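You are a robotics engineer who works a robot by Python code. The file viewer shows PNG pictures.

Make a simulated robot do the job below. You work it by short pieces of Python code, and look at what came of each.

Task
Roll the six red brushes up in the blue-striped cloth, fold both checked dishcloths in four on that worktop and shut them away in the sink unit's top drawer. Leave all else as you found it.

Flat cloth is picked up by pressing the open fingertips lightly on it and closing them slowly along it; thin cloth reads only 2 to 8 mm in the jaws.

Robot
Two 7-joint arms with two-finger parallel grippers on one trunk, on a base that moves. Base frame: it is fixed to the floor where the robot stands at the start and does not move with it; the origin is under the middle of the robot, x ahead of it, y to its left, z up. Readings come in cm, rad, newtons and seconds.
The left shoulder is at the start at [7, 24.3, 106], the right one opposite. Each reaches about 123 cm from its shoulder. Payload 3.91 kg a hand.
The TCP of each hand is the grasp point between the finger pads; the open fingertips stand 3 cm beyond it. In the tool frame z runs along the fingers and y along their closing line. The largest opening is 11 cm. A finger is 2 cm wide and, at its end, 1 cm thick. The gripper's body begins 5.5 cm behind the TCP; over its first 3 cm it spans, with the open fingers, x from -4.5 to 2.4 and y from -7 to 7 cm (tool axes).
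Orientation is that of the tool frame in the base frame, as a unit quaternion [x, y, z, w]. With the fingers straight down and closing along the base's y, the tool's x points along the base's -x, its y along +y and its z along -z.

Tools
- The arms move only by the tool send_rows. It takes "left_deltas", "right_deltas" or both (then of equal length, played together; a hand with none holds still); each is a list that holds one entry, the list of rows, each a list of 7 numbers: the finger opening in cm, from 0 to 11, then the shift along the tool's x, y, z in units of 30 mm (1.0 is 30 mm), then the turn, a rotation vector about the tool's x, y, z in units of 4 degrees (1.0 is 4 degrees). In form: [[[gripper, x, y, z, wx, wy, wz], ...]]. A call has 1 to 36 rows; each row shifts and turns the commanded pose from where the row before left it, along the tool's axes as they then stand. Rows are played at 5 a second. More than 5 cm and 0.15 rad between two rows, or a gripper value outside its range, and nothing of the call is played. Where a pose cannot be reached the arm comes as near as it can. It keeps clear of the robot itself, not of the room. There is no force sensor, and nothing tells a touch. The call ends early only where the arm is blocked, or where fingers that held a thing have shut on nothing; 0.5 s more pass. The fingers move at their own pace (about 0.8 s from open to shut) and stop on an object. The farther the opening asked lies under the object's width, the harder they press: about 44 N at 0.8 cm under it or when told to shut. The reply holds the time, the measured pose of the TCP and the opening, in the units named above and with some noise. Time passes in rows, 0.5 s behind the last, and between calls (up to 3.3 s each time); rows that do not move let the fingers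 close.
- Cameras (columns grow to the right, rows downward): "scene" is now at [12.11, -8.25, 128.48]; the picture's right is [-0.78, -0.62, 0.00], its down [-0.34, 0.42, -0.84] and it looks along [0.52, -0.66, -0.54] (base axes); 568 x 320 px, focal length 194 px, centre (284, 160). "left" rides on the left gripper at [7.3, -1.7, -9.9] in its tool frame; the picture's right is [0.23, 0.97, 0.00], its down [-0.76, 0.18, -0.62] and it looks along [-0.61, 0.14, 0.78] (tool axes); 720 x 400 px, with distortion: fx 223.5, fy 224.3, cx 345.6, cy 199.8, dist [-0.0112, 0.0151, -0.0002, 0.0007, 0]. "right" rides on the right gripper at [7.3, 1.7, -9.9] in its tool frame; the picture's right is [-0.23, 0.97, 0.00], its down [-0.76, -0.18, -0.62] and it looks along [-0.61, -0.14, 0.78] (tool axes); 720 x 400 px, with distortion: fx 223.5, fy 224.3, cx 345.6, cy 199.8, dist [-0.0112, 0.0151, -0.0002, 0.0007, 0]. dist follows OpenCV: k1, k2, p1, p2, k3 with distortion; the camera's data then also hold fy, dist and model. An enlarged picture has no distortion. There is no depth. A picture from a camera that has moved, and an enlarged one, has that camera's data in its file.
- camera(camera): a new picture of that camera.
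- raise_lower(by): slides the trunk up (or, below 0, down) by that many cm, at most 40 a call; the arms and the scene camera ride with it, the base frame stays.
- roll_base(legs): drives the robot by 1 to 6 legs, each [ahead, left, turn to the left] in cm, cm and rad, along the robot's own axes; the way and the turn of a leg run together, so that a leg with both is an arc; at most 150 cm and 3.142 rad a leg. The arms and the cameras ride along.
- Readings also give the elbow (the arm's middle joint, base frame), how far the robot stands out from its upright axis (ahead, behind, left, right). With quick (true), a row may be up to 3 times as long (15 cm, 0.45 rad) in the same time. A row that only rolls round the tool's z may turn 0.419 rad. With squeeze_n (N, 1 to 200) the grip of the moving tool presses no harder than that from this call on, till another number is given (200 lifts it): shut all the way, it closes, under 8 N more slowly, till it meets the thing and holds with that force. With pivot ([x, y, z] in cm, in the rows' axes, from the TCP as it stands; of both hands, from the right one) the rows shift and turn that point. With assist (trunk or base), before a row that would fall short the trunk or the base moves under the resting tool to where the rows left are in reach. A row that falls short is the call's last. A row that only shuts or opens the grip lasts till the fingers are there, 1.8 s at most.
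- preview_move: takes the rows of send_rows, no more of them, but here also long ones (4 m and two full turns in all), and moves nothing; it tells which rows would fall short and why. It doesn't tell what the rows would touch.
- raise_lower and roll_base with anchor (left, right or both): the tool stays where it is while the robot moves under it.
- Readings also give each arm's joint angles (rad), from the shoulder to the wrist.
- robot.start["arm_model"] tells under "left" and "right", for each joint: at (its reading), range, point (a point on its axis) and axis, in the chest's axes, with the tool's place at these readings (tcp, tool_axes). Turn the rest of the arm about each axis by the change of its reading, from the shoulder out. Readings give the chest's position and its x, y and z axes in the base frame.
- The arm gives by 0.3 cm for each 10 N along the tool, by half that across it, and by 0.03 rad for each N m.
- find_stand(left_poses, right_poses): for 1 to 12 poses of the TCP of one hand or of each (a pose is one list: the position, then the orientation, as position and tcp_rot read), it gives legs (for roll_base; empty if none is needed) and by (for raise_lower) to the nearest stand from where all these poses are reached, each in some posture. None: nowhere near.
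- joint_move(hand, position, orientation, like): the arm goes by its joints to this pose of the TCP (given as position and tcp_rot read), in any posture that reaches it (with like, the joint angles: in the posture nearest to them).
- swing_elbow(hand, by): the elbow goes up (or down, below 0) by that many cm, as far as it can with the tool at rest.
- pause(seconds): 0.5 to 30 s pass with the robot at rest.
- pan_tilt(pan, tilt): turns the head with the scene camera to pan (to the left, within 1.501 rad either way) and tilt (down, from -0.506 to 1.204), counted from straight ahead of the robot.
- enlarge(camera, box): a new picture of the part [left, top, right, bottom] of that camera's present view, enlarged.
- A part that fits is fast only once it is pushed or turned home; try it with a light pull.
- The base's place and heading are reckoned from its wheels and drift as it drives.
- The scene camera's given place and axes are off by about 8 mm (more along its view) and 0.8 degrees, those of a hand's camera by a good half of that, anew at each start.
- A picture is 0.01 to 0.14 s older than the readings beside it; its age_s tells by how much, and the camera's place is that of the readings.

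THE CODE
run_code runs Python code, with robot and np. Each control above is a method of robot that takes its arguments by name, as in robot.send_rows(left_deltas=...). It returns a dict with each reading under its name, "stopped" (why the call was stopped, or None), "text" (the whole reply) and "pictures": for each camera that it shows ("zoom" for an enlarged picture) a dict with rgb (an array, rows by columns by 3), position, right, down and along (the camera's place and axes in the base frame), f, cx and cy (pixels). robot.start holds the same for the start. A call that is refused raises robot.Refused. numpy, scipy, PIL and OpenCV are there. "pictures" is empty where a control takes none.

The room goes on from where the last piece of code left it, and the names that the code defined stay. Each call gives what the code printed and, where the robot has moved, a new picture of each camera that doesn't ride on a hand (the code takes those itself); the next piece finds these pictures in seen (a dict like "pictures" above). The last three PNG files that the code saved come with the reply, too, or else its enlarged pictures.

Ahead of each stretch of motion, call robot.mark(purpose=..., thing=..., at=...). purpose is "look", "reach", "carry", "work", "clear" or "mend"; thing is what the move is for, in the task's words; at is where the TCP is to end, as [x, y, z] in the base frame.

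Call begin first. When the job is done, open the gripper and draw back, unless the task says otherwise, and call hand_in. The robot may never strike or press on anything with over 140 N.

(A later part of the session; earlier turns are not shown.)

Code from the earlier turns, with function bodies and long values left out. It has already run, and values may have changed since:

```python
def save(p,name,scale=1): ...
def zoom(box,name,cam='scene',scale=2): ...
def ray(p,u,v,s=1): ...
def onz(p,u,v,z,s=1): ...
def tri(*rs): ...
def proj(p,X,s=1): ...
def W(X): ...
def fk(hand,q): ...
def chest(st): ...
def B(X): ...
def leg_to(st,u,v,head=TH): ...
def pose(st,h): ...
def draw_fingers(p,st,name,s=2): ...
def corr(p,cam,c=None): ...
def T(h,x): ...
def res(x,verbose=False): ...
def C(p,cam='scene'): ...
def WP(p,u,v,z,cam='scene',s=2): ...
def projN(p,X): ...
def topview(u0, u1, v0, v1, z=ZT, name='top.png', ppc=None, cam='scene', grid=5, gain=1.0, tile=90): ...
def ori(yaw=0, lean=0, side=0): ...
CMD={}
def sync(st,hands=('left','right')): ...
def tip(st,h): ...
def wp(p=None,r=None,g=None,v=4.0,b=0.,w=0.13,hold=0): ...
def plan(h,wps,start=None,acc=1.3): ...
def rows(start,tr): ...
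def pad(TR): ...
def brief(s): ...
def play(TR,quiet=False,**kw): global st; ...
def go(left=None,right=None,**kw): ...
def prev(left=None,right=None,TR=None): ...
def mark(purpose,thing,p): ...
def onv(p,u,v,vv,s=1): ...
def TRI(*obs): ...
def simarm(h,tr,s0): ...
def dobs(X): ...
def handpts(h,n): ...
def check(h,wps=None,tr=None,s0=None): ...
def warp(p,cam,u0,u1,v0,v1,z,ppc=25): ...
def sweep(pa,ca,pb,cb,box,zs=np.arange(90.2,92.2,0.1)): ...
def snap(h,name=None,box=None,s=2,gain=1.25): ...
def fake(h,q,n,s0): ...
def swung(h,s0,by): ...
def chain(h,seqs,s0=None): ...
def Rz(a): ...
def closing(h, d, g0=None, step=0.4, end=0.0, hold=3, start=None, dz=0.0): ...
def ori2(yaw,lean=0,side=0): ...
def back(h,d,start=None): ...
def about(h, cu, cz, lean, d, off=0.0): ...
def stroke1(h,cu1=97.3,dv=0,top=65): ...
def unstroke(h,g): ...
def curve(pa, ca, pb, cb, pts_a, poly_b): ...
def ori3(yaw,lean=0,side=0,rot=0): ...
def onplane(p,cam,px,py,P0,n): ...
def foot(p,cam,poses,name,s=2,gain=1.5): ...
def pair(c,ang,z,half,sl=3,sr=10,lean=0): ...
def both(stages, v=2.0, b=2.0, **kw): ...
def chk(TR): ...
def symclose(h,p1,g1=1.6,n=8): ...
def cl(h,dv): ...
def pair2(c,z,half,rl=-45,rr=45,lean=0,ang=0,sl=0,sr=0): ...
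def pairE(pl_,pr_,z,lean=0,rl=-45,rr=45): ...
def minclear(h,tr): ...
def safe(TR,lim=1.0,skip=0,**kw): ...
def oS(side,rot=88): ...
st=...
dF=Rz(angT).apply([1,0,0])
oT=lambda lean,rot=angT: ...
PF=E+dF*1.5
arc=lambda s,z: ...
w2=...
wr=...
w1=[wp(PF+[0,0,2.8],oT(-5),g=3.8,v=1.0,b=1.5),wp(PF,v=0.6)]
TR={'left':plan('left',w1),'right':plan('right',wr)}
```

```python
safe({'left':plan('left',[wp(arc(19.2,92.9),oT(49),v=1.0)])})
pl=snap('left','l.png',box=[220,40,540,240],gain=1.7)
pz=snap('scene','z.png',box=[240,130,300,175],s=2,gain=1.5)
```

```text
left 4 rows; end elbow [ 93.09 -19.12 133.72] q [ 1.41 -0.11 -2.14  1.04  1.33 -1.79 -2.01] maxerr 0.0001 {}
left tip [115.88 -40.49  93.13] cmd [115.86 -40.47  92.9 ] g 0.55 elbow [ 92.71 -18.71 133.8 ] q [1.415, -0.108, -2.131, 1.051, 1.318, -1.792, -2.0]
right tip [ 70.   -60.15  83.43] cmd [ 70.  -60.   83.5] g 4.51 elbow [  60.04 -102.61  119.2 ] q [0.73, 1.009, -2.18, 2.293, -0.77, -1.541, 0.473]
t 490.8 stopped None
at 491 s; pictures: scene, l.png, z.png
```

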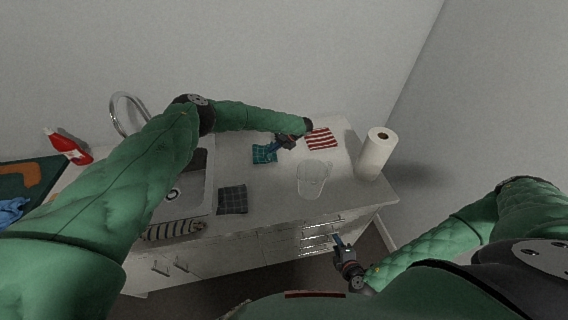

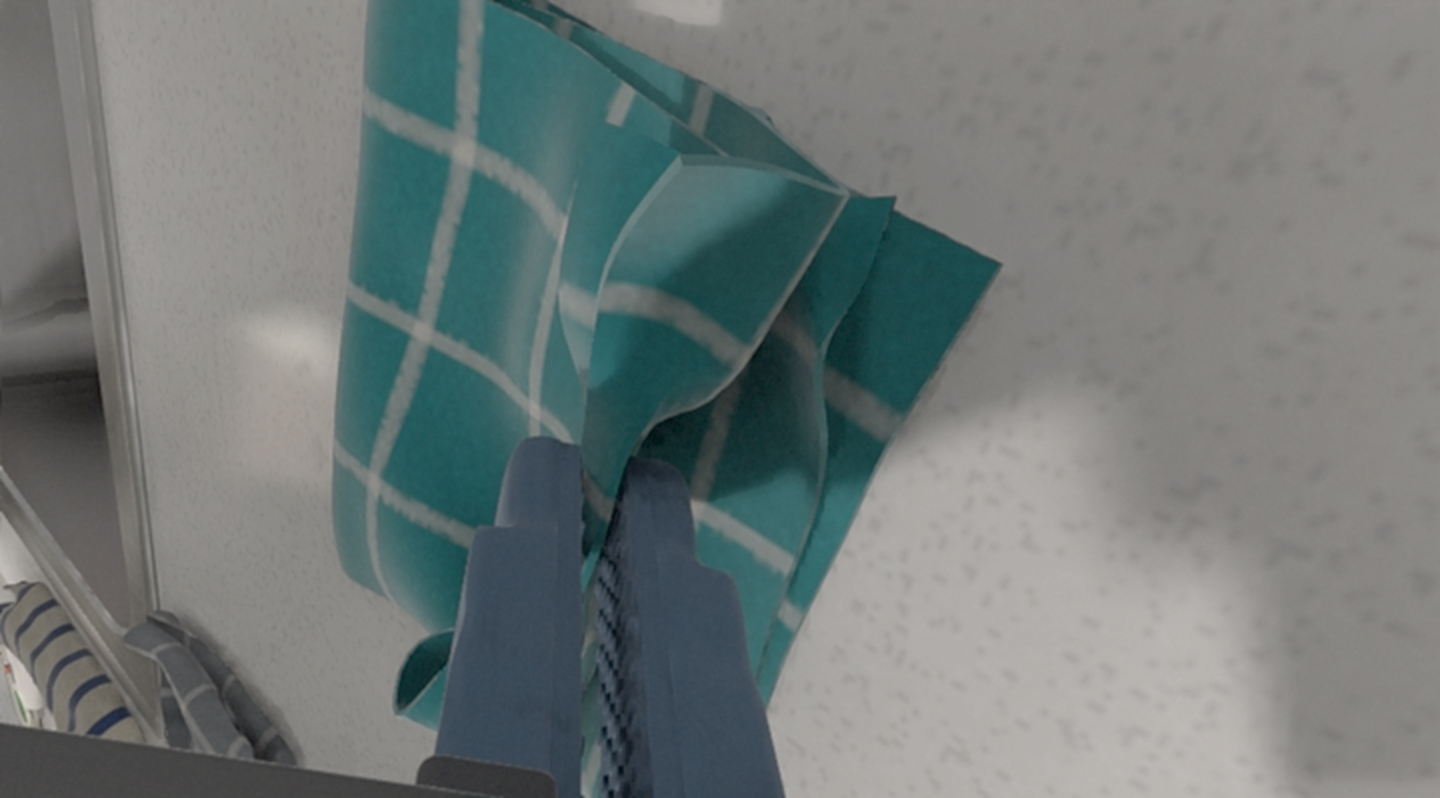

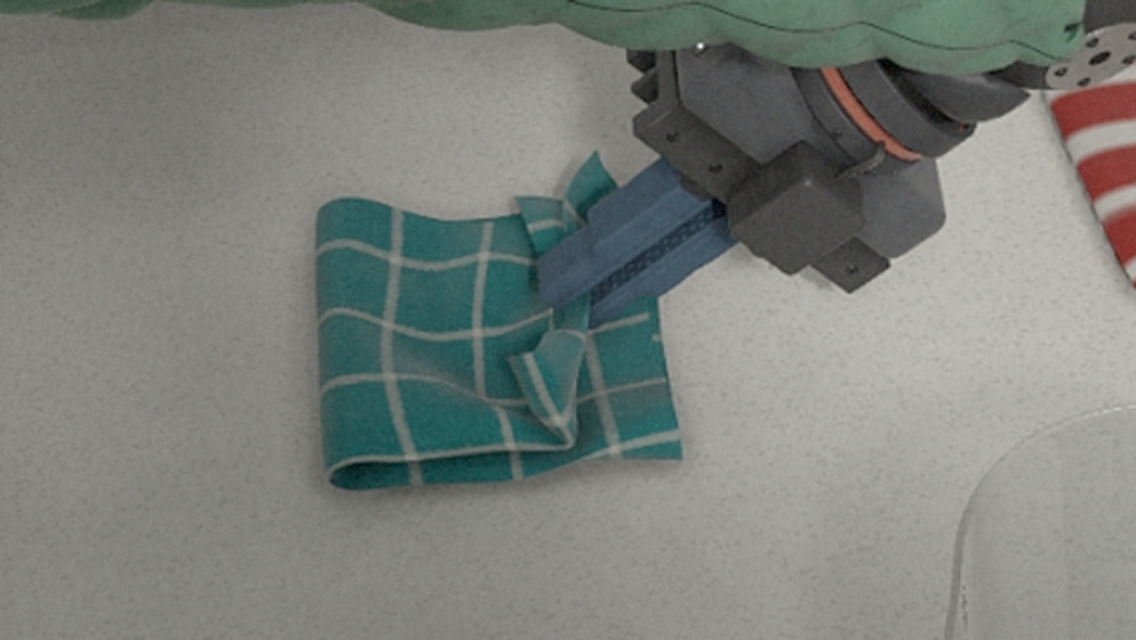

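```python
c=CMD['left']; yax=c['r'].apply([0,1,0]); up=yax if yax[2]>0 else -yax
p0=c['p']+dF*0.3+[0,0,-0.2]
wl=[wp(p0+up*0.6,g=1.5,v=0.4),wp(p0+up*1.4,g=3.0,v=0.5),wp(p0+up*1.9,g=4.0,v=0.4,hold=1),wp(p0+up*1.9+dF*4.5+[0,0,1.0],v=1.0,b=1.5),wp(arc(24,101),oT(25),v=2)]
mark('clear','teal checked dishcloth',arc(24,101))
safe({'left':plan('left',wl)})
pl=snap('left','l.png',box=[170,30,490,230],gain=1.7)
pz=snap('scene','z.png',box=[240,130,300,175],s=2,gain=1.5)
```

```text
left 16 rows; end elbow [ 94.51 -11.4  138.54] q [ 1.49  0.04 -1.91  1.26  1.42 -1.62 -1.99] maxerr 0.0001 {}
left tip [115.4  -45.23 101.15] cmd [115.4  -45.25 101.  ] g 3.96 elbow [ 94.13 -11.19 139.  ] q [1.499, 0.038, -1.915, 1.264, 1.417, -1.616, -1.981]
right tip [ 70.03 -60.18  83.42] cmd [ 70.  -60.   83.5] g 4.51 elbow [  60.08 -102.7   119.3 ] q [0.73, 1.011, -2.18, 2.292, -0.771, -1.539, 0.476]
t 495.2 stopped None
at 495 s; pictures: scene, l.png, z.png
```

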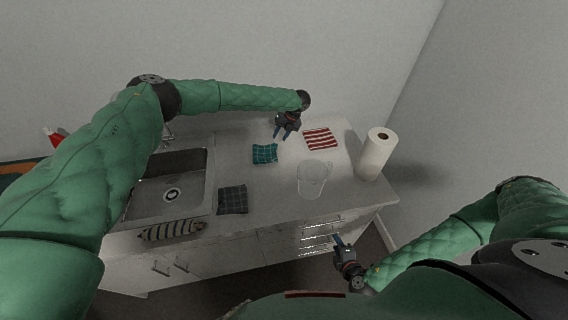

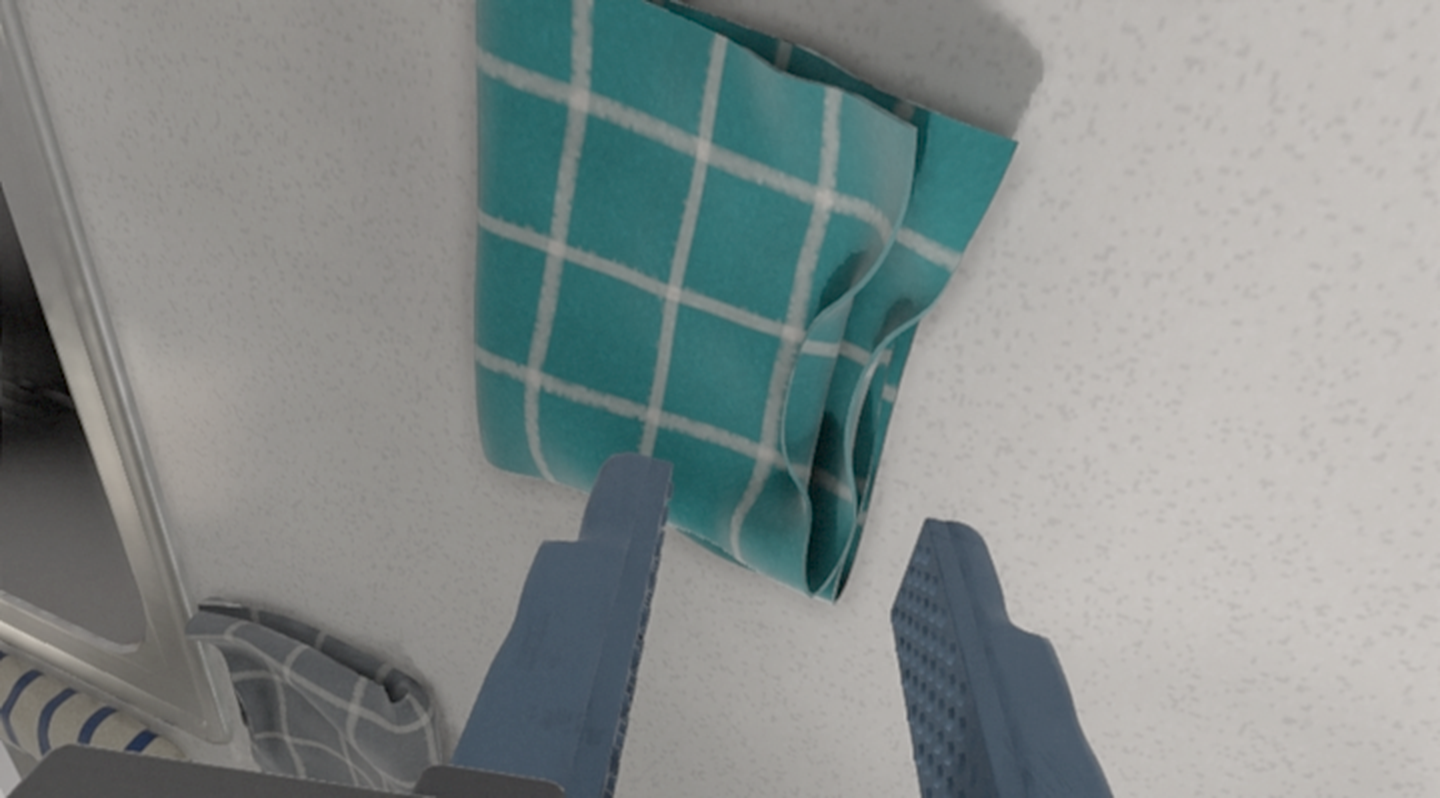

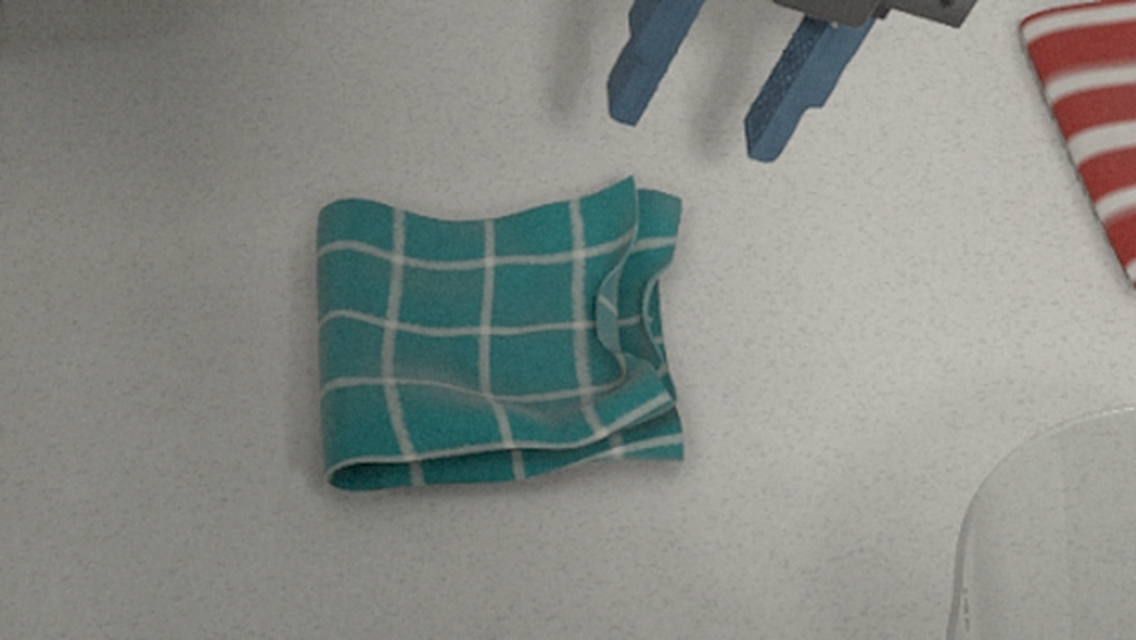

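```python
pr=snap('right','r.png',box=[230,0,500,230],gain=1.4)
pd3=snap('scene','d.png',box=[285,205,365,255],s=2)
print(pr['rgb'].shape,pd3['rgb'].shape)
```

```text
(399, 720, 3) (320, 568, 3)
at 495 s; pictures: r.png, d.png
```

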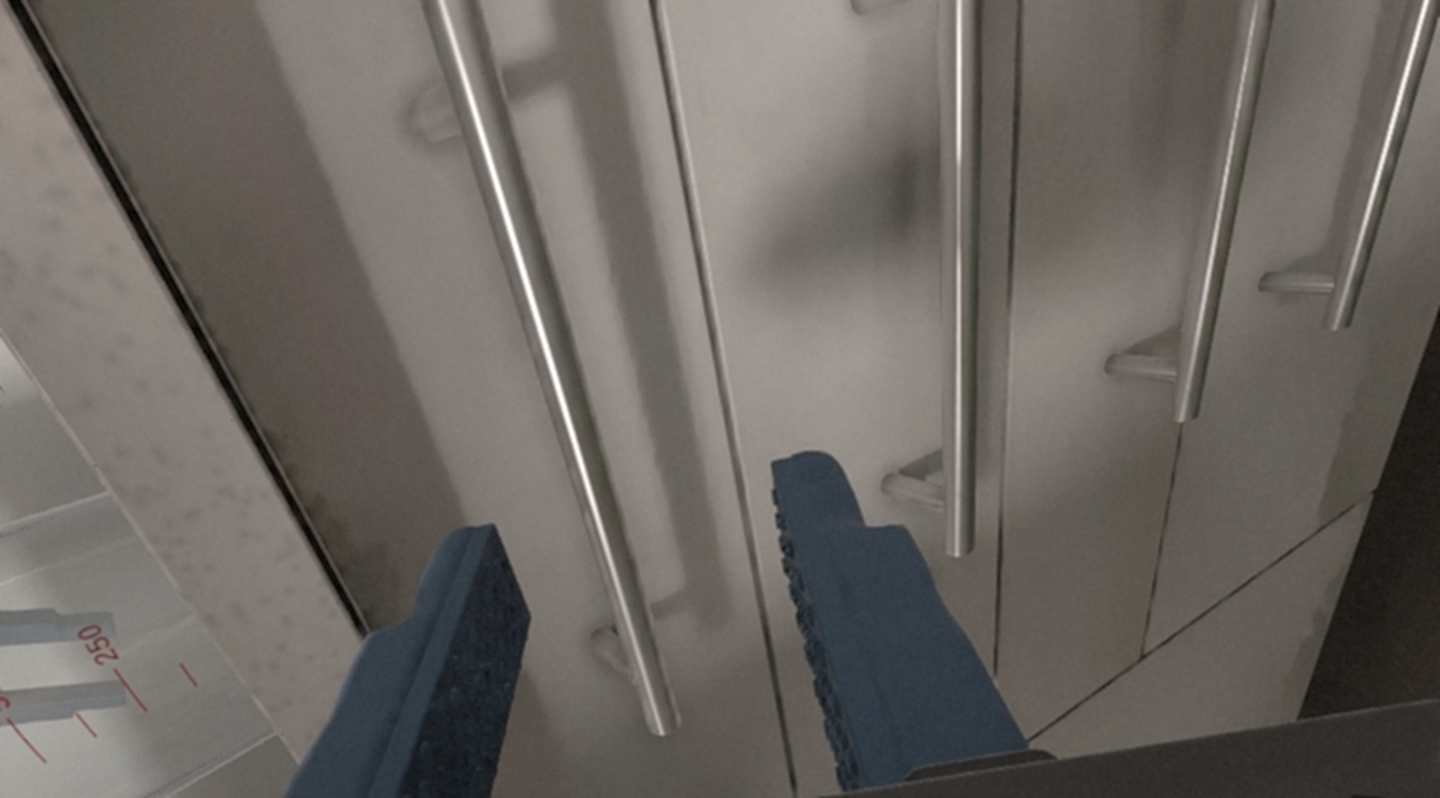

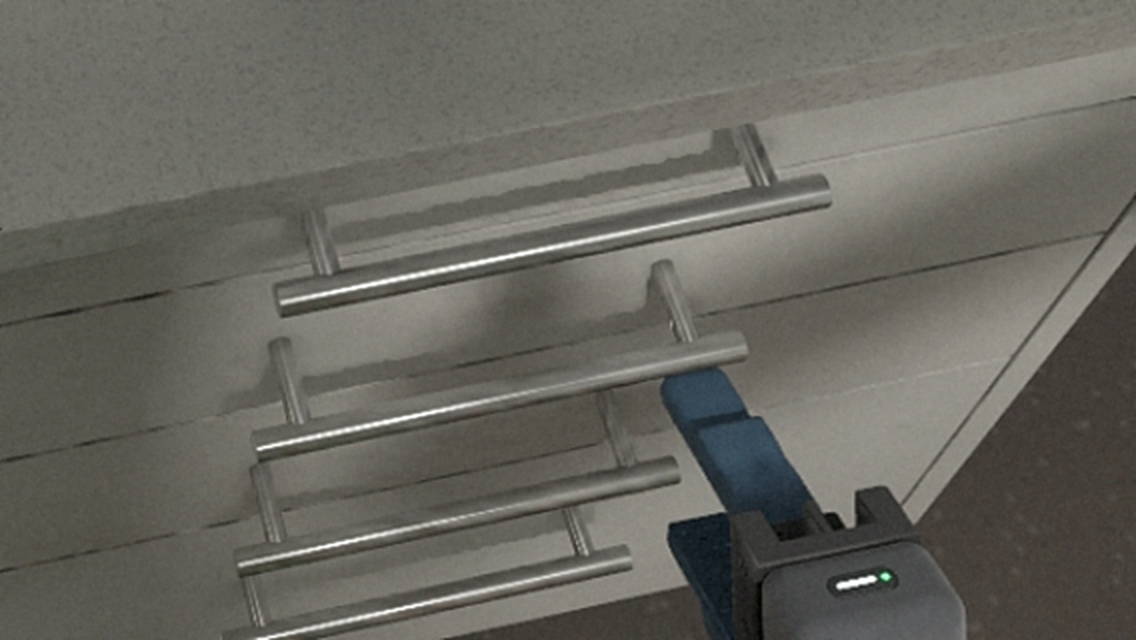

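```python
for nm,a,b in (('bar1 end',(278,301),(664,724)),('bar2 end',(254,447),(959,549)),('bar3 end',(237,563),(1186,417)),('post2 foot',(280,345),(890,484)),('post1 foot',(312,215),(603,645)),('post1R foot',(741,128),(420,122))):
    print(nm,TRI(('scene',pd3,*a),('right',pr,*b)))
def plane(p,cam,a,b):
    o1,d1=ray(corr(p,cam),*a,2); o2,d2=ray(corr(p,cam),*b,2); n=np.cross(d1,d2); return o1,n/np.linalg.norm(n)
def line2(A,B_,vs):
    # line seen in two pictures -> points at given v
    (o1,n1),(o2,n2)=plane(*A),plane(*B_); out=[]
    ev=B(np.array([0,1.,0]))
    for v in vs:
        out.append(np.round(W(np.linalg.solve(np.array([n1,n2,ev]),[n1@o1,n2@o2,v])),2))
    return out
print('bar',line2((pd3,'scene',(278,301),(828,190)),(pr,'right',(664,724),(453,0)),(-50,-60,-68)))
print('slab low edge',line2((pd3,'scene',(0,272),(1136,43)),(pr,'right',(365,635),(10,0)),(-50,-60,-68)))
print('slab top edge',line2((pd3,'scene',(0,230),(1136,8)),(pr,'right',(280,740),(0,335)),(-50,-60,-68)))
print('front bottom',line2((pd3,'scene',(0,326),(1136,97)),(pr,'right',(795,790),(655,0)),(-50,-60,-68)))
```

```text
bar1 end (array([ 78.35, -48.96,  80.62]), [0.02, 0.02])
bar2 end (array([ 78.41, -48.9 ,  66.13]), [0.0, 0.0])
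bar3 end (array([ 78.37, -48.89,  51.68]), [0.07, 0.07])
post2 foot (array([ 82.05, -50.83,  66.17]), [0.01, 0.01])
post1 foot (array([ 81.18, -50.98,  80.78]), [0.16, 0.16])
post1R foot (array([ 81.23, -66.63,  81.11]), [0.02, 0.02])
bar [array([ 78.39, -50.  ,  80.59]), array([ 78.56, -60.  ,  80.52]), array([ 78.69, -68.  ,  80.46])]
slab low edge [array([ 78.35, -50.  ,  87.89]), array([ 78.52, -60.  ,  87.92]), array([ 78.65, -68.  ,  87.94])]
slab top edge [array([ 78.3 , -50.  ,  91.07]), array([ 78.47, -60.  ,  91.01]), array([ 78.6 , -68.  ,  90.96])]
front bottom [array([ 82.26, -50.  ,  73.31]), array([ 82.41, -60.  ,  73.3 ]), array([ 82.54, -68.  ,  73.29])]
at 495 s; pictures: none, as the robot has not moved
```

```python
print({k:v for k,v in st.items() if k not in('pictures','text')})
c=CMD['left']
for z in (75,85):
  for u in (58,54,50,46,42):
    tr=[dict(p=np.array([100,-30,105.]),r=ori3(-90,0,0,-60),g=0),dict(p=np.array([75,-30,z+5.]),r=ori3(-90,-10,0,0),g=0),dict(p=np.array([65,-34.5,z]),r=ori3(-90,-45,0,0),g=0),dict(p=np.array([u,-34.5,z]),r=ori3(-90,-45,0,0),g=0)]
    try: print(z,u,robot.preview_move(left_deltas=[rows(c,tr)])['text'][:200])
    except Exception as e: print(z,u,e)
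```

```text
{'stopped': None, 'time': 495.2, 'left_position': [88.56, -87.24, 103.86], 'left_tcp_rot': [0.946, -0.238, 0.052, -0.212], 'left_grip_width': 3.96, 'left_joint angles': [1.499, 0.038, -1.915, 1.264, 1.417, -1.616, -1.981], 'left_elbow': [82.6, -46.5, 139.0], 'right_position': [39.18, -81.48, 85.01], 'right_tcp_rot': [-0.485, 0.728, -0.404, 0.267], 'right_grip_width': 4.51, 'right_joint angles': [0.73, 1.011, -2.18, 2.292, -0.771, -1.539, 0.476], 'right_elbow': [16.0, -117.9, 119.3], "left joints allow a turn about the tool's z of": [0.873, -5.236], 'trunk travel left (down, up)': [-88.5, 5.5], 'robot x, y, heading': [17.4, -44.64, -0.391], 'stands out': [92.0, 27.0, 32.0, 78.0], 'chest position': [18.46, -45.54, 144.02], 'chest axes': [[0.9253, -0.3791, -0.0084], [0.3792, 0.9253, 0.0039], [0.0063, -0.0068, 1.0]], 'head pan, tilt': [-0.201, 0.85]}
75 58 every row is in reach
75 54 every row is in reach
75 50 every row is in reach
75 46 every row is in reach
75 42 every row is in reach
85 58 every row is in reach
85 54 every row is in reach
85 50 every row is in reach
85 46 every row is in reach
85 42 every row is in reach
at 495 s; pictures: scene
```

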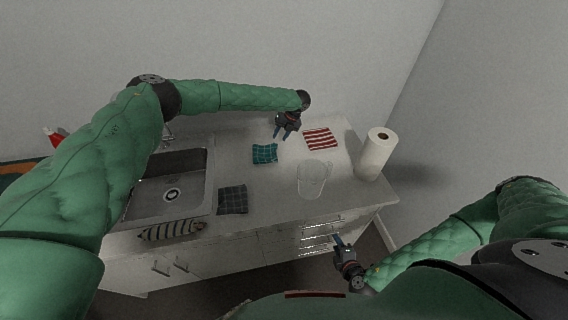

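```python
for px,py in ((318,215),(318,330),(326,475)): print(np.round(WP(pz,px,py,91.9),2))
for px,py in ((682,198),(684,460)): print(np.round(WP(pz,px,py,91.3),2))
LEAN=62; rH=ori3(90,LEAN,0,0.9); zH=rH.apply([0,0,1.]); BAR=np.array([78.55,-59.5,80.55]); PH=BAR+zH*1.9
wr=[wp(PH-zH*4.5,rH,g=3.8,v=2.5,b=2),wp(PH,v=1.3),wp(g=0,hold=4)]
print(PH); check('right',wr+[wp(PH+[-29,-0.4,0],v=2.2)])
tr=plan('right',wr+[wp(PH+[-29,-0.4,0],v=2.2)]); print(len(tr), robot.preview_move(right_deltas=[rows(CMD['right'],tr)])['text'])
wl=[wp([116.6,-31.8,97.5],oT(-3),g=3.6,v=2.0)]
mark('reach',"sink unit's top drawer",PH+[0,0,-3]-zH*3)
TR={'left':plan('left',wl),'right':plan('right',wr)}
safe(TR,squeeze_n=40)
pr=snap('right','r.png',box=[230,20,500,250],gain=1.4)
pl=snap('left','l.png',box=[240,30,560,230],gain=1.7)
pz=snap('scene','z.png',box=[240,130,300,175],s=2,gain=1.5)
```

```text
[123.05 -31.95  91.9 ]
[117.1  -31.51  91.9 ]
[110.16 -31.27  91.9 ]
[121.93 -45.61  91.3 ]
[108.99 -43.58  91.3 ]
[ 80.23 -59.47  79.66]
right 25 rows; end elbow [ 53.8  -99.74 111.11] q [ 0.44  0.91 -2.31  2.19 -1.11 -1.79  0.55] maxerr 0.0001 {'hand-jug': 3.2}
25 every row is in reach
left 9 rows; end elbow [ 90.13   9.78 134.75] q [ 1.4   0.44 -1.77  1.48  1.47 -1.24 -2.18] maxerr 0.0001 {}
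right 11 rows; end elbow [  64.33 -100.59  118.91] q [ 0.8   0.95 -2.12  2.13 -0.71 -1.42  0.53] maxerr 0.0001 {'hand-jug': 3.2}
left tip [116.6  -31.77  97.75] cmd [116.6 -31.8  97.5] g 3.56 elbow [ 89.63  10.02 134.7 ] q [1.398, 0.442, -1.766, 1.489, 1.456, -1.237, -2.166]
right tip [ 80.28 -59.61  79.66] cmd [ 80.23 -59.47  79.66] g 1.17 elbow [  63.58 -100.7   118.8 ] q [0.792, 0.951, -2.105, 2.124, -0.719, -1.417, 0.524]
t 497.6 stopped None
at 498 s; pictures: scene, r.png, l.png, z.png
```

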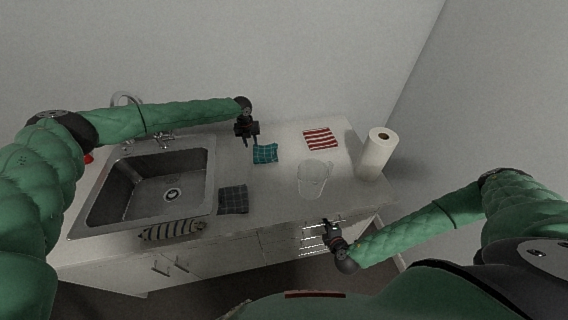

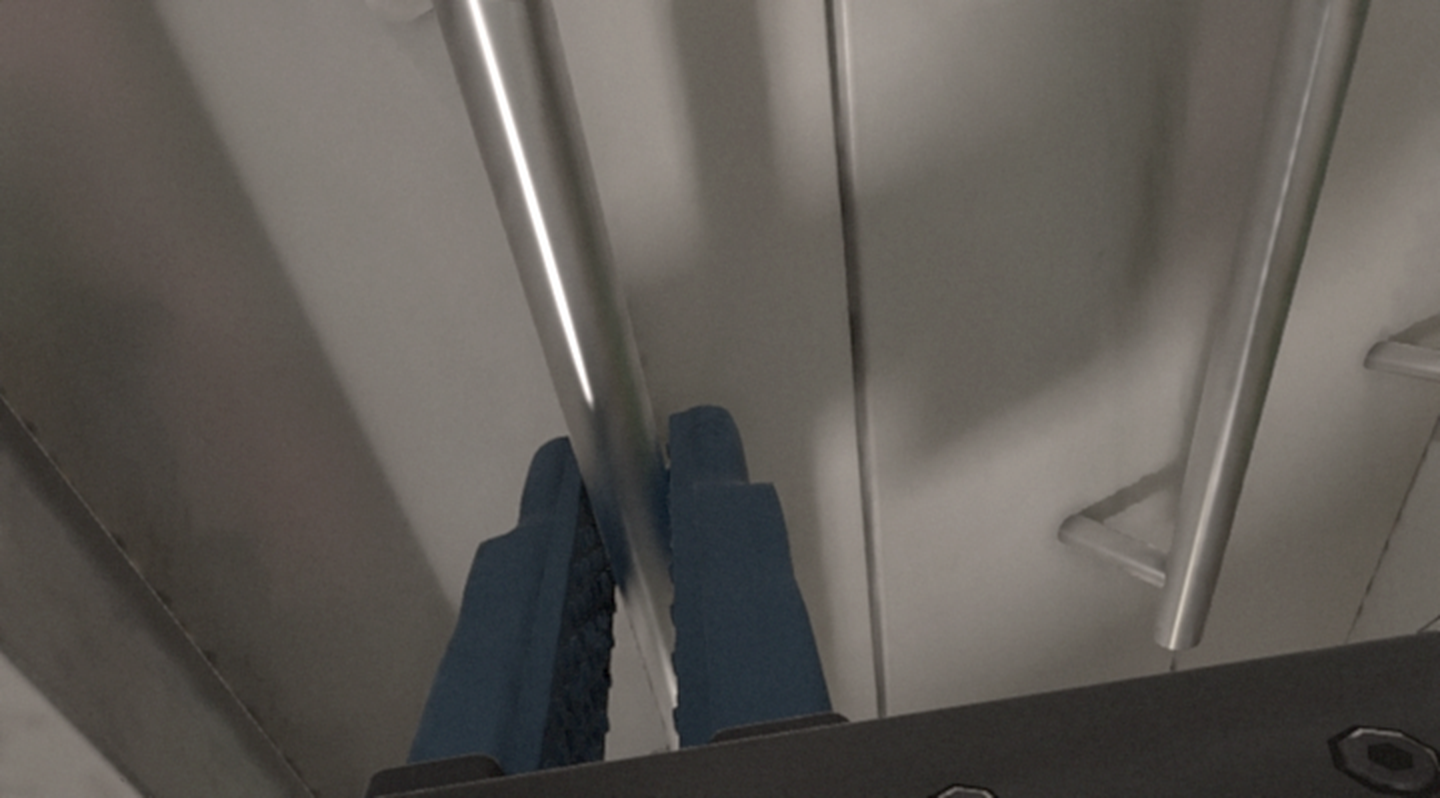

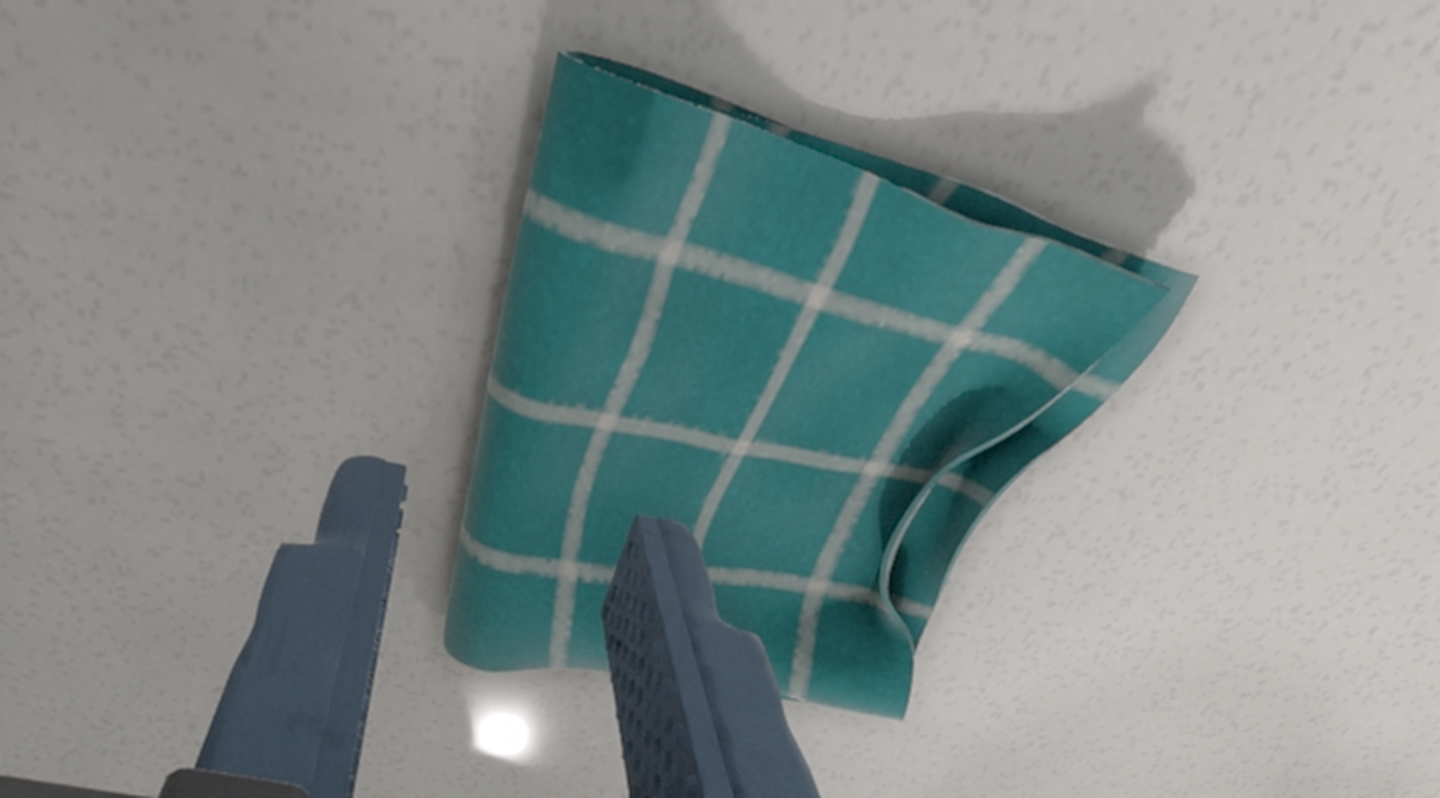

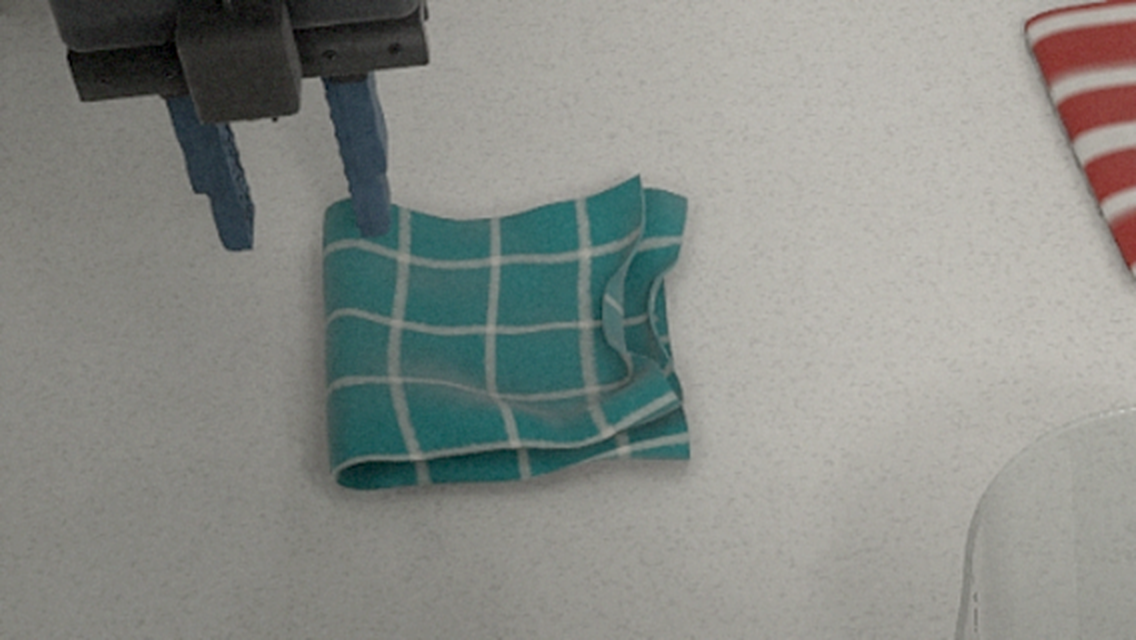

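```python
sync(st,['right']); PH0=CMD['right']['p'].copy(); PH0[2]=PH[2]
POPEN=PH+np.array([-28,-0.4,0])
mark('work',"sink unit's top drawer",POPEN+[0,0,-3]-zH*3)
safe({'right':plan('right',[wp(PH+[-2,0,0],rH,v=0.8,b=1),wp(POPEN,v=2.2)],acc=0.6)})
pd4=snap('scene','d.png',box=[240,195,400,300],s=2,gain=1.5)
pr=snap('right','r.png',gain=1.4)
```

```text
right 16 rows; end elbow [ 53.92 -99.91 111.78] q [ 0.45  0.92 -2.29  2.19 -1.1  -1.77  0.55] maxerr 0.0001 {'hand-jug': 4.6}
left tip [116.61 -31.73  97.69] cmd [116.6 -31.8  97.5] g 3.56 elbow [ 89.84   9.78 135.1 ] q [1.407, 0.438, -1.782, 1.482, 1.468, -1.229, -2.169]
right tip [ 52.29 -59.91  79.64] cmd [ 52.23 -59.87  79.66] g 1.17 elbow [  48.26 -101.88  112.4 ] q [0.291, 0.988, -2.096, 2.182, -1.171, -1.667, 0.504]
t 501.2 stopped None
at 501 s; pictures: scene, d.png, r.png
```

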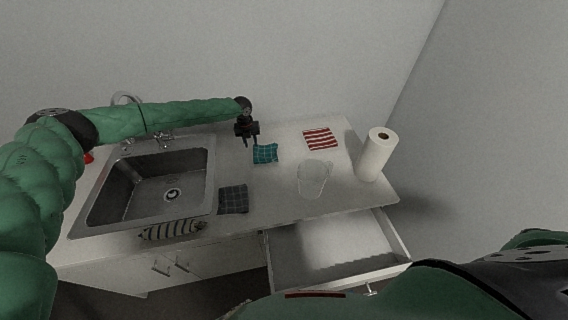

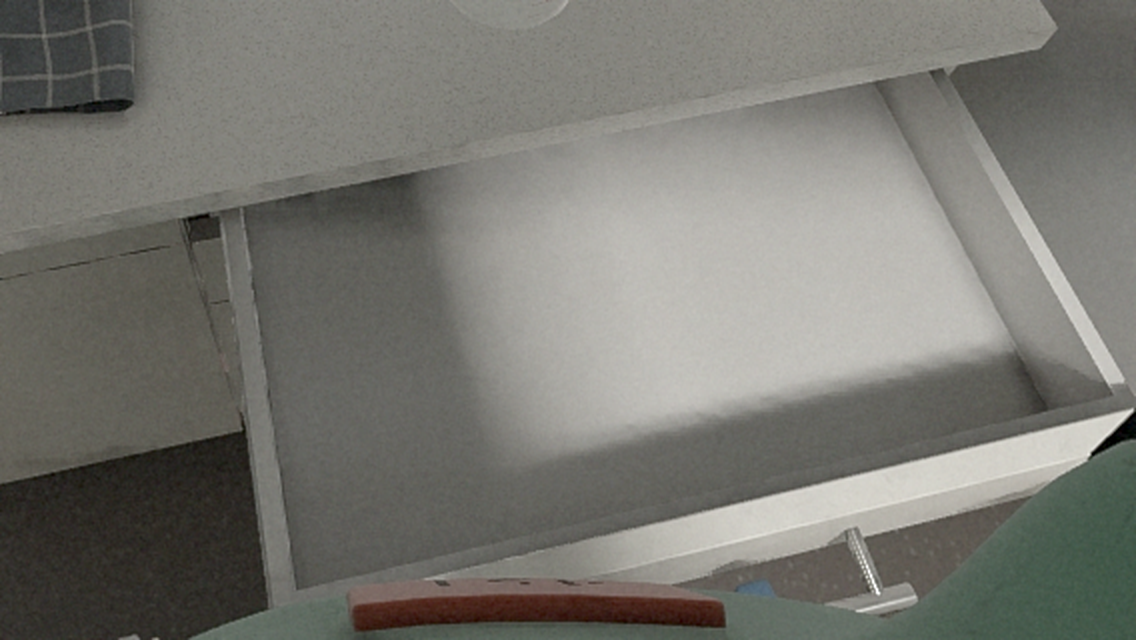

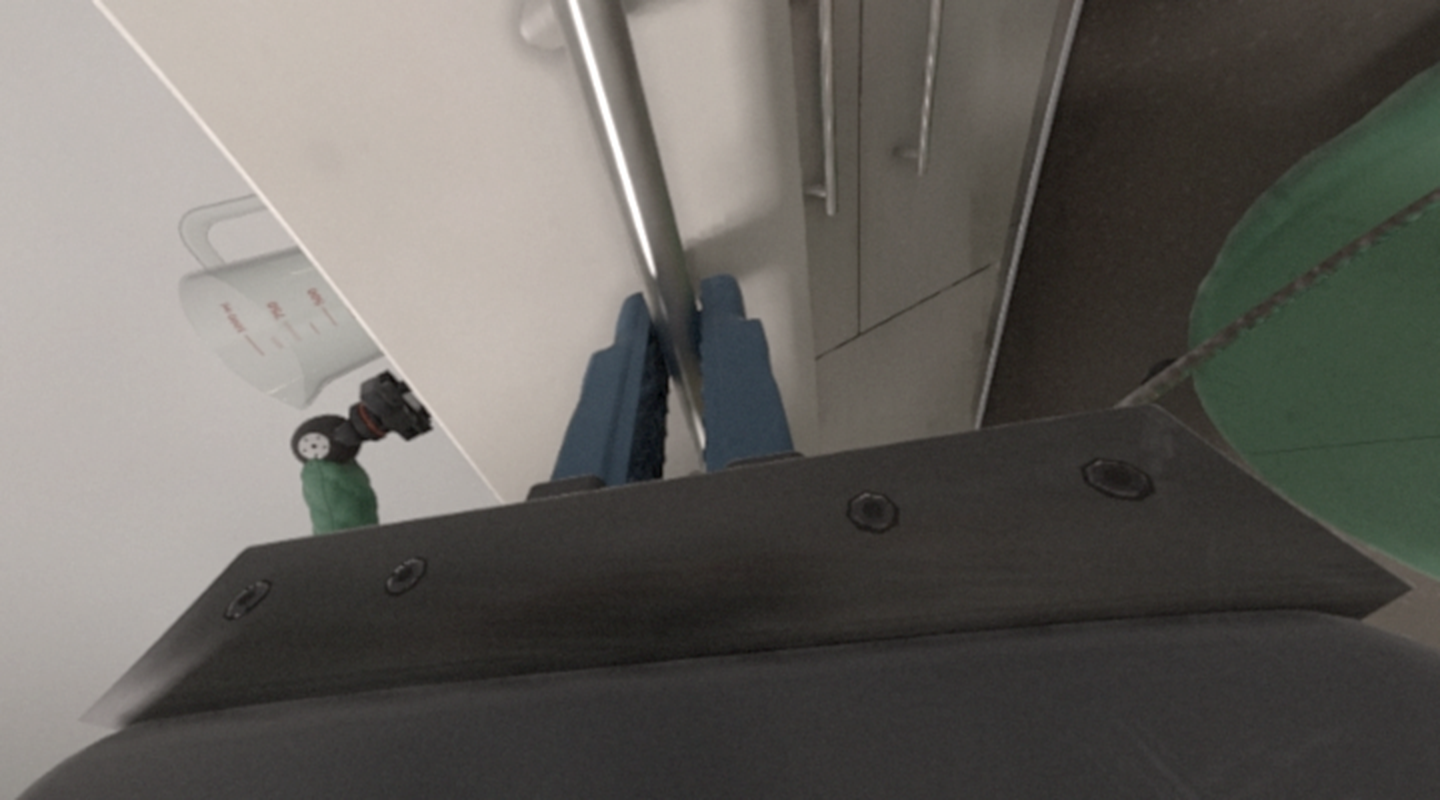

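```python
for z in (82,83,84,85,86):
    print(z,'Lin',np.round(WP(pd4,243,210,z),2),np.round(WP(pd4,295,588,z),2),'Rin',np.round(WP(pd4,930,73,z),2),np.round(WP(pd4,1112,392,z),2))
for z in (74,75,76,77,78): print(z,'Rfloor',np.round(WP(pd4,876,85,z),2),np.round(WP(pd4,1044,408,z),2))
print('front top in',np.round(WP(pd4,330,582,87.7),2),np.round(WP(pd4,1112,394,87.7),2),'out',np.round(WP(pd4,430,580,87.7),2),np.round(WP(pd4,1132,410,87.7),2))
print('bar end',np.round(WP(pd4,915,595,80.55),2))
for nm,a,b in (('x1',(402,258),(672,252)),('x2',(397,324),(607,420)),('x3',(393,380),(568,570)),('x4',(493,331),(741,448)),('fold far',(340,200),(575,58)),('f1',(340,244),(560,215)),('f2',(345,312),(520,405))):
    print(nm,TRI(('scene',pz,*a),('left',pl,*b)))
for px,py in ((560,55),(527,200),(488,385),(461,535),(445,640)): print(np.round(WP(pl,px,py,91.9,'left'),2))
```

```text
82 Lin [ 80.21 -33.36  82.  ] [ 57.48 -33.62  82.  ] Rin [ 81.07 -86.12  82.  ] [ 58.34 -86.38  82.  ]
83 Lin [ 79.8  -33.39  83.  ] [ 57.35 -33.64  83.  ] Rin [ 80.65 -85.51  83.  ] [ 58.2  -85.77  83.  ]
84 Lin [ 79.4  -33.41  84.  ] [ 57.21 -33.67  84.  ] Rin [ 80.24 -84.9   84.  ] [ 58.05 -85.16  84.  ]
85 Lin [ 78.99 -33.44  85.  ] [ 57.08 -33.69  85.  ] Rin [ 79.82 -84.29  85.  ] [ 57.91 -84.54  85.  ]
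86 Lin [ 78.58 -33.47  86.  ] [ 56.95 -33.72  86.  ] Rin [ 79.4  -83.67  86.  ] [ 57.77 -83.93  86.  ]
74 Rfloor [ 84.23 -86.08  74.  ] [ 59.41 -86.08  74.  ]
75 Rfloor [ 83.81 -85.53  75.  ] [ 59.26 -85.53  75.  ]
76 Rfloor [ 83.4  -84.97  76.  ] [ 59.12 -84.97  76.  ]
77 Rfloor [ 82.98 -84.41  77.  ] [ 58.98 -84.41  77.  ]
78 Rfloor [ 82.57 -83.86  78.  ] [ 58.84 -83.86  78.  ]
front top in [ 56.65 -35.68  87.7 ] [ 57.43 -82.82  87.7 ] out [ 55.75 -41.04  87.7 ] [ 56.44 -83.45  87.7 ]
bar end [ 50.71 -69.42  80.55]
x1 (array([119.83, -34.71,  92.26]), [0.08, 0.08])
x2 (array([116.43, -34.18,  92.34]), [0.04, 0.04])
x3 (array([113.08, -33.84,  93.06]), [0.07, 0.07])
x4 (array([115.92, -37.52,  91.82]), [0.01, 0.01])
fold far (array([122.67, -32.47,  92.8 ]), [0.19, 0.19])
f1 (array([120.33, -32.46,  92.87]), [0.01, 0.01])
f2 (array([116.79, -32.31,  92.92]), [0.06, 0.06])
[122.59 -32.15  91.9 ]
[120.31 -31.93  91.9 ]
[116.73 -31.65  91.9 ]
[113.08 -31.47  91.9 ]
[109.96 -31.39  91.9 ]
at 501 s; pictures: none, as the robot has not moved
```

```python
aP=-93.4; dP=Rz(aP).apply([1,0,0]); PP=np.array([116.2,-31.6,91.05])+dP*1.45
wl=[wp(PP+[0,0,3.2],oT(-8,aP),g=3.6,v=1.5,b=1),wp(PP,v=0.9)]
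mark('reach','teal checked dishcloth',PP)
if safe({'left':plan('left',wl)},squeeze_n=25):
    play({'left':closing('left',dP*0.9,step=0.35)})
pl=snap('left','l.png',box=[240,30,560,230],gain=1.7)
pz=snap('scene','z.png',box=[240,130,300,175],s=2,gain=1.5)
```

```text
left 7 rows; end elbow [ 89.33   9.24 130.44] q [ 1.32  0.42 -1.78  1.42  1.46 -1.12 -2.18] maxerr 0.0001 {}
left tip [116.11 -33.04  91.45] cmd [116.11 -33.05  91.05] g 3.54 elbow [ 88.96   9.3  130.3 ] q [1.311, 0.429, -1.759, 1.431, 1.443, -1.127, -2.18]
right tip [ 52.28 -59.92  79.64] cmd [ 52.23 -59.87  79.66] g 1.17 elbow [  48.3  -101.97  112.4 ] q [0.291, 0.988, -2.098, 2.183, -1.168, -1.663, 0.504]
t 502.9 stopped None
left tip [116.03 -34.54  91.53] cmd [116.02 -34.57  91.05] g 0.4 elbow [ 89.42   8.19 130.6 ] q [1.321, 0.407, -1.773, 1.426, 1.443, -1.119, -2.154]
right tip [ 52.27 -59.91  79.64] cmd [ 52.23 -59.87  79.66] g 1.17 elbow [  48.3  -101.97  112.4 ] q [0.293, 0.99, -2.098, 2.185, -1.168, -1.663, 0.503]
t 505.1 stopped None
at 505 s; pictures: scene, l.png, z.png
```

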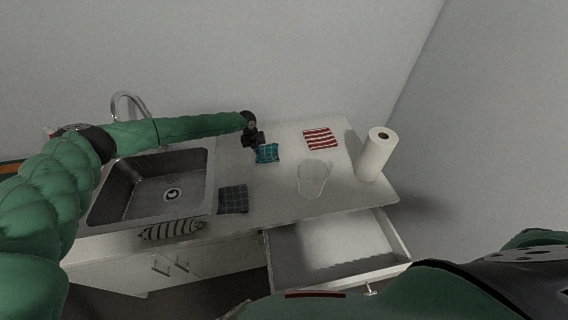

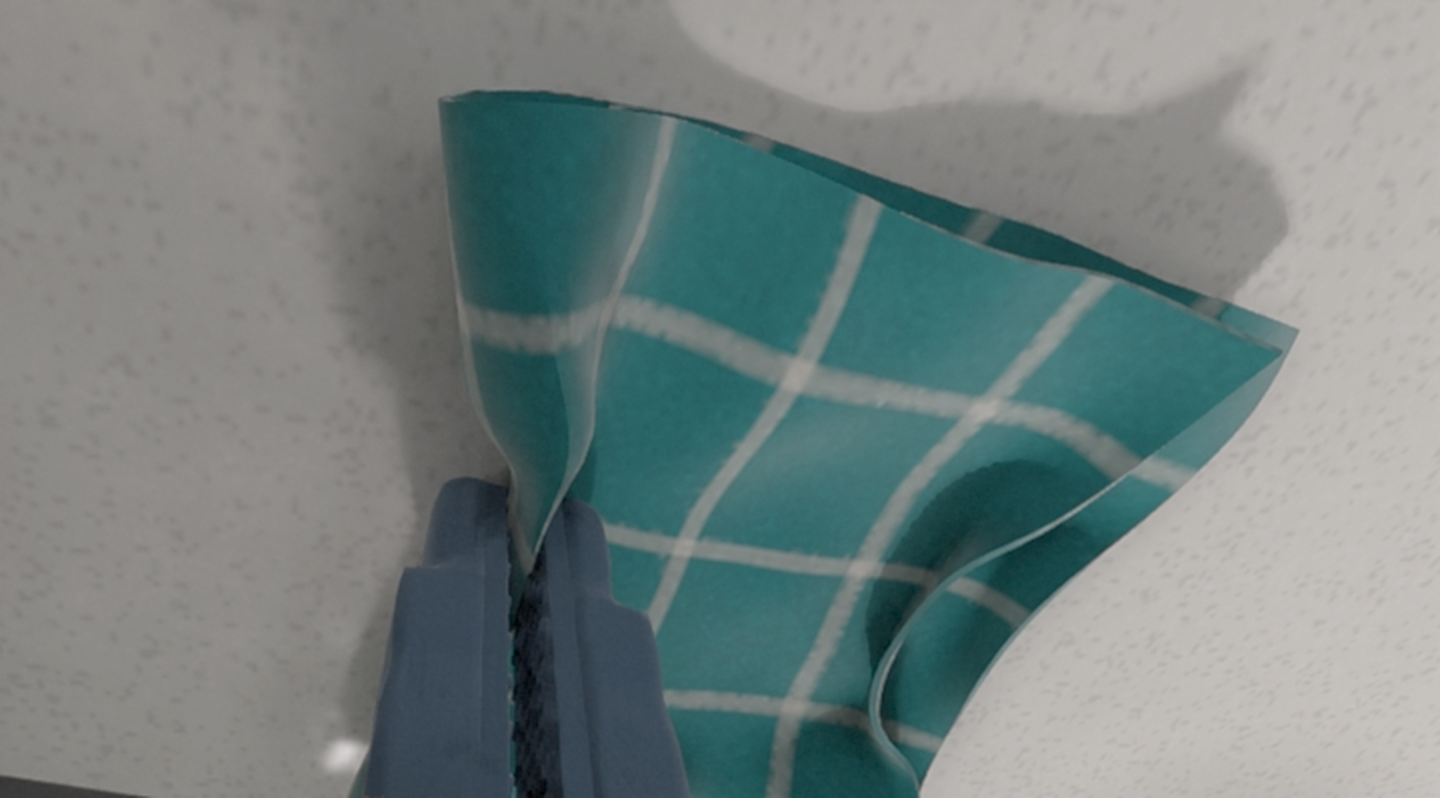

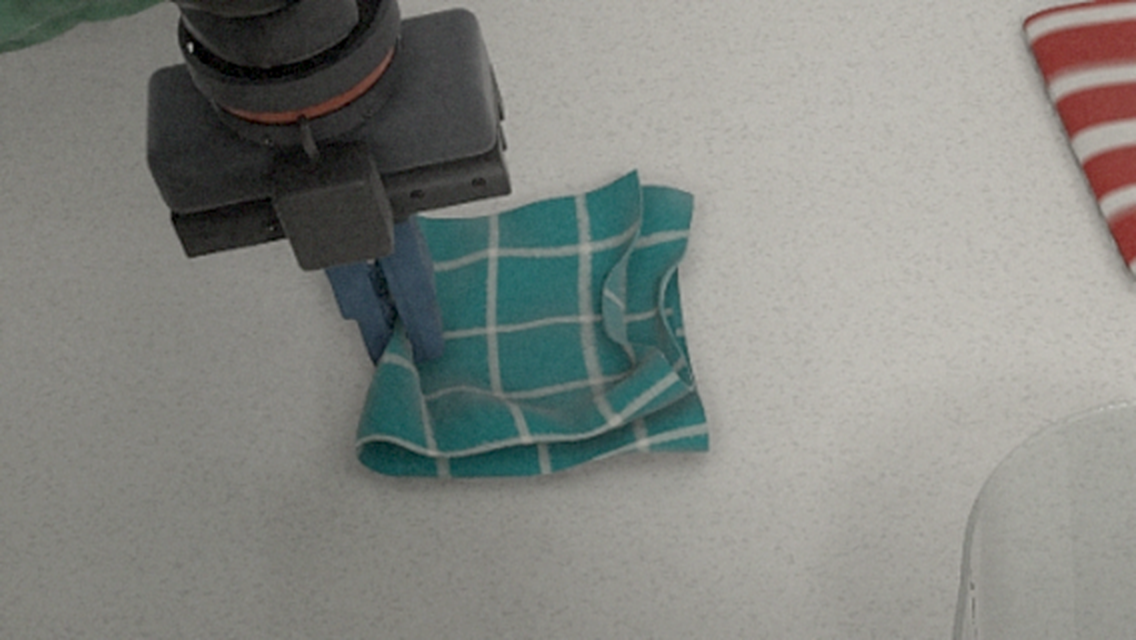

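```python
c=CMD['left']; P1=c['p']+dP*1.2+[0,0,6.0]
mark('carry','teal checked dishcloth',[66,-60,77])
safe({'left':plan('left',[wp(P1,oT(-15,aP),v=1.2)])})
pl=snap('left','l.png',box=[240,30,560,230],gain=1.7)
pz=snap('scene','z.png',box=[240,130,300,175],s=2,gain=1.5)
```

```text
left 6 rows; end elbow [ 89.08  10.51 131.79] q [ 1.34  0.45 -1.7   1.48  1.53 -1.11 -2.2 ] maxerr 0.0001 {}
left tip [115.94 -35.69  97.27] cmd [115.95 -35.77  97.05] g 0.4 elbow [ 88.79  10.75 132.  ] q [1.337, 0.457, -1.7, 1.489, 1.522, -1.096, -2.185]
right tip [ 52.27 -59.91  79.64] cmd [ 52.23 -59.87  79.66] g 1.17 elbow [  48.3  -101.97  112.5 ] q [0.291, 0.988, -2.098, 2.182, -1.168, -1.663, 0.504]
t 506.7 stopped None
at 507 s; pictures: scene, l.png, z.png
```

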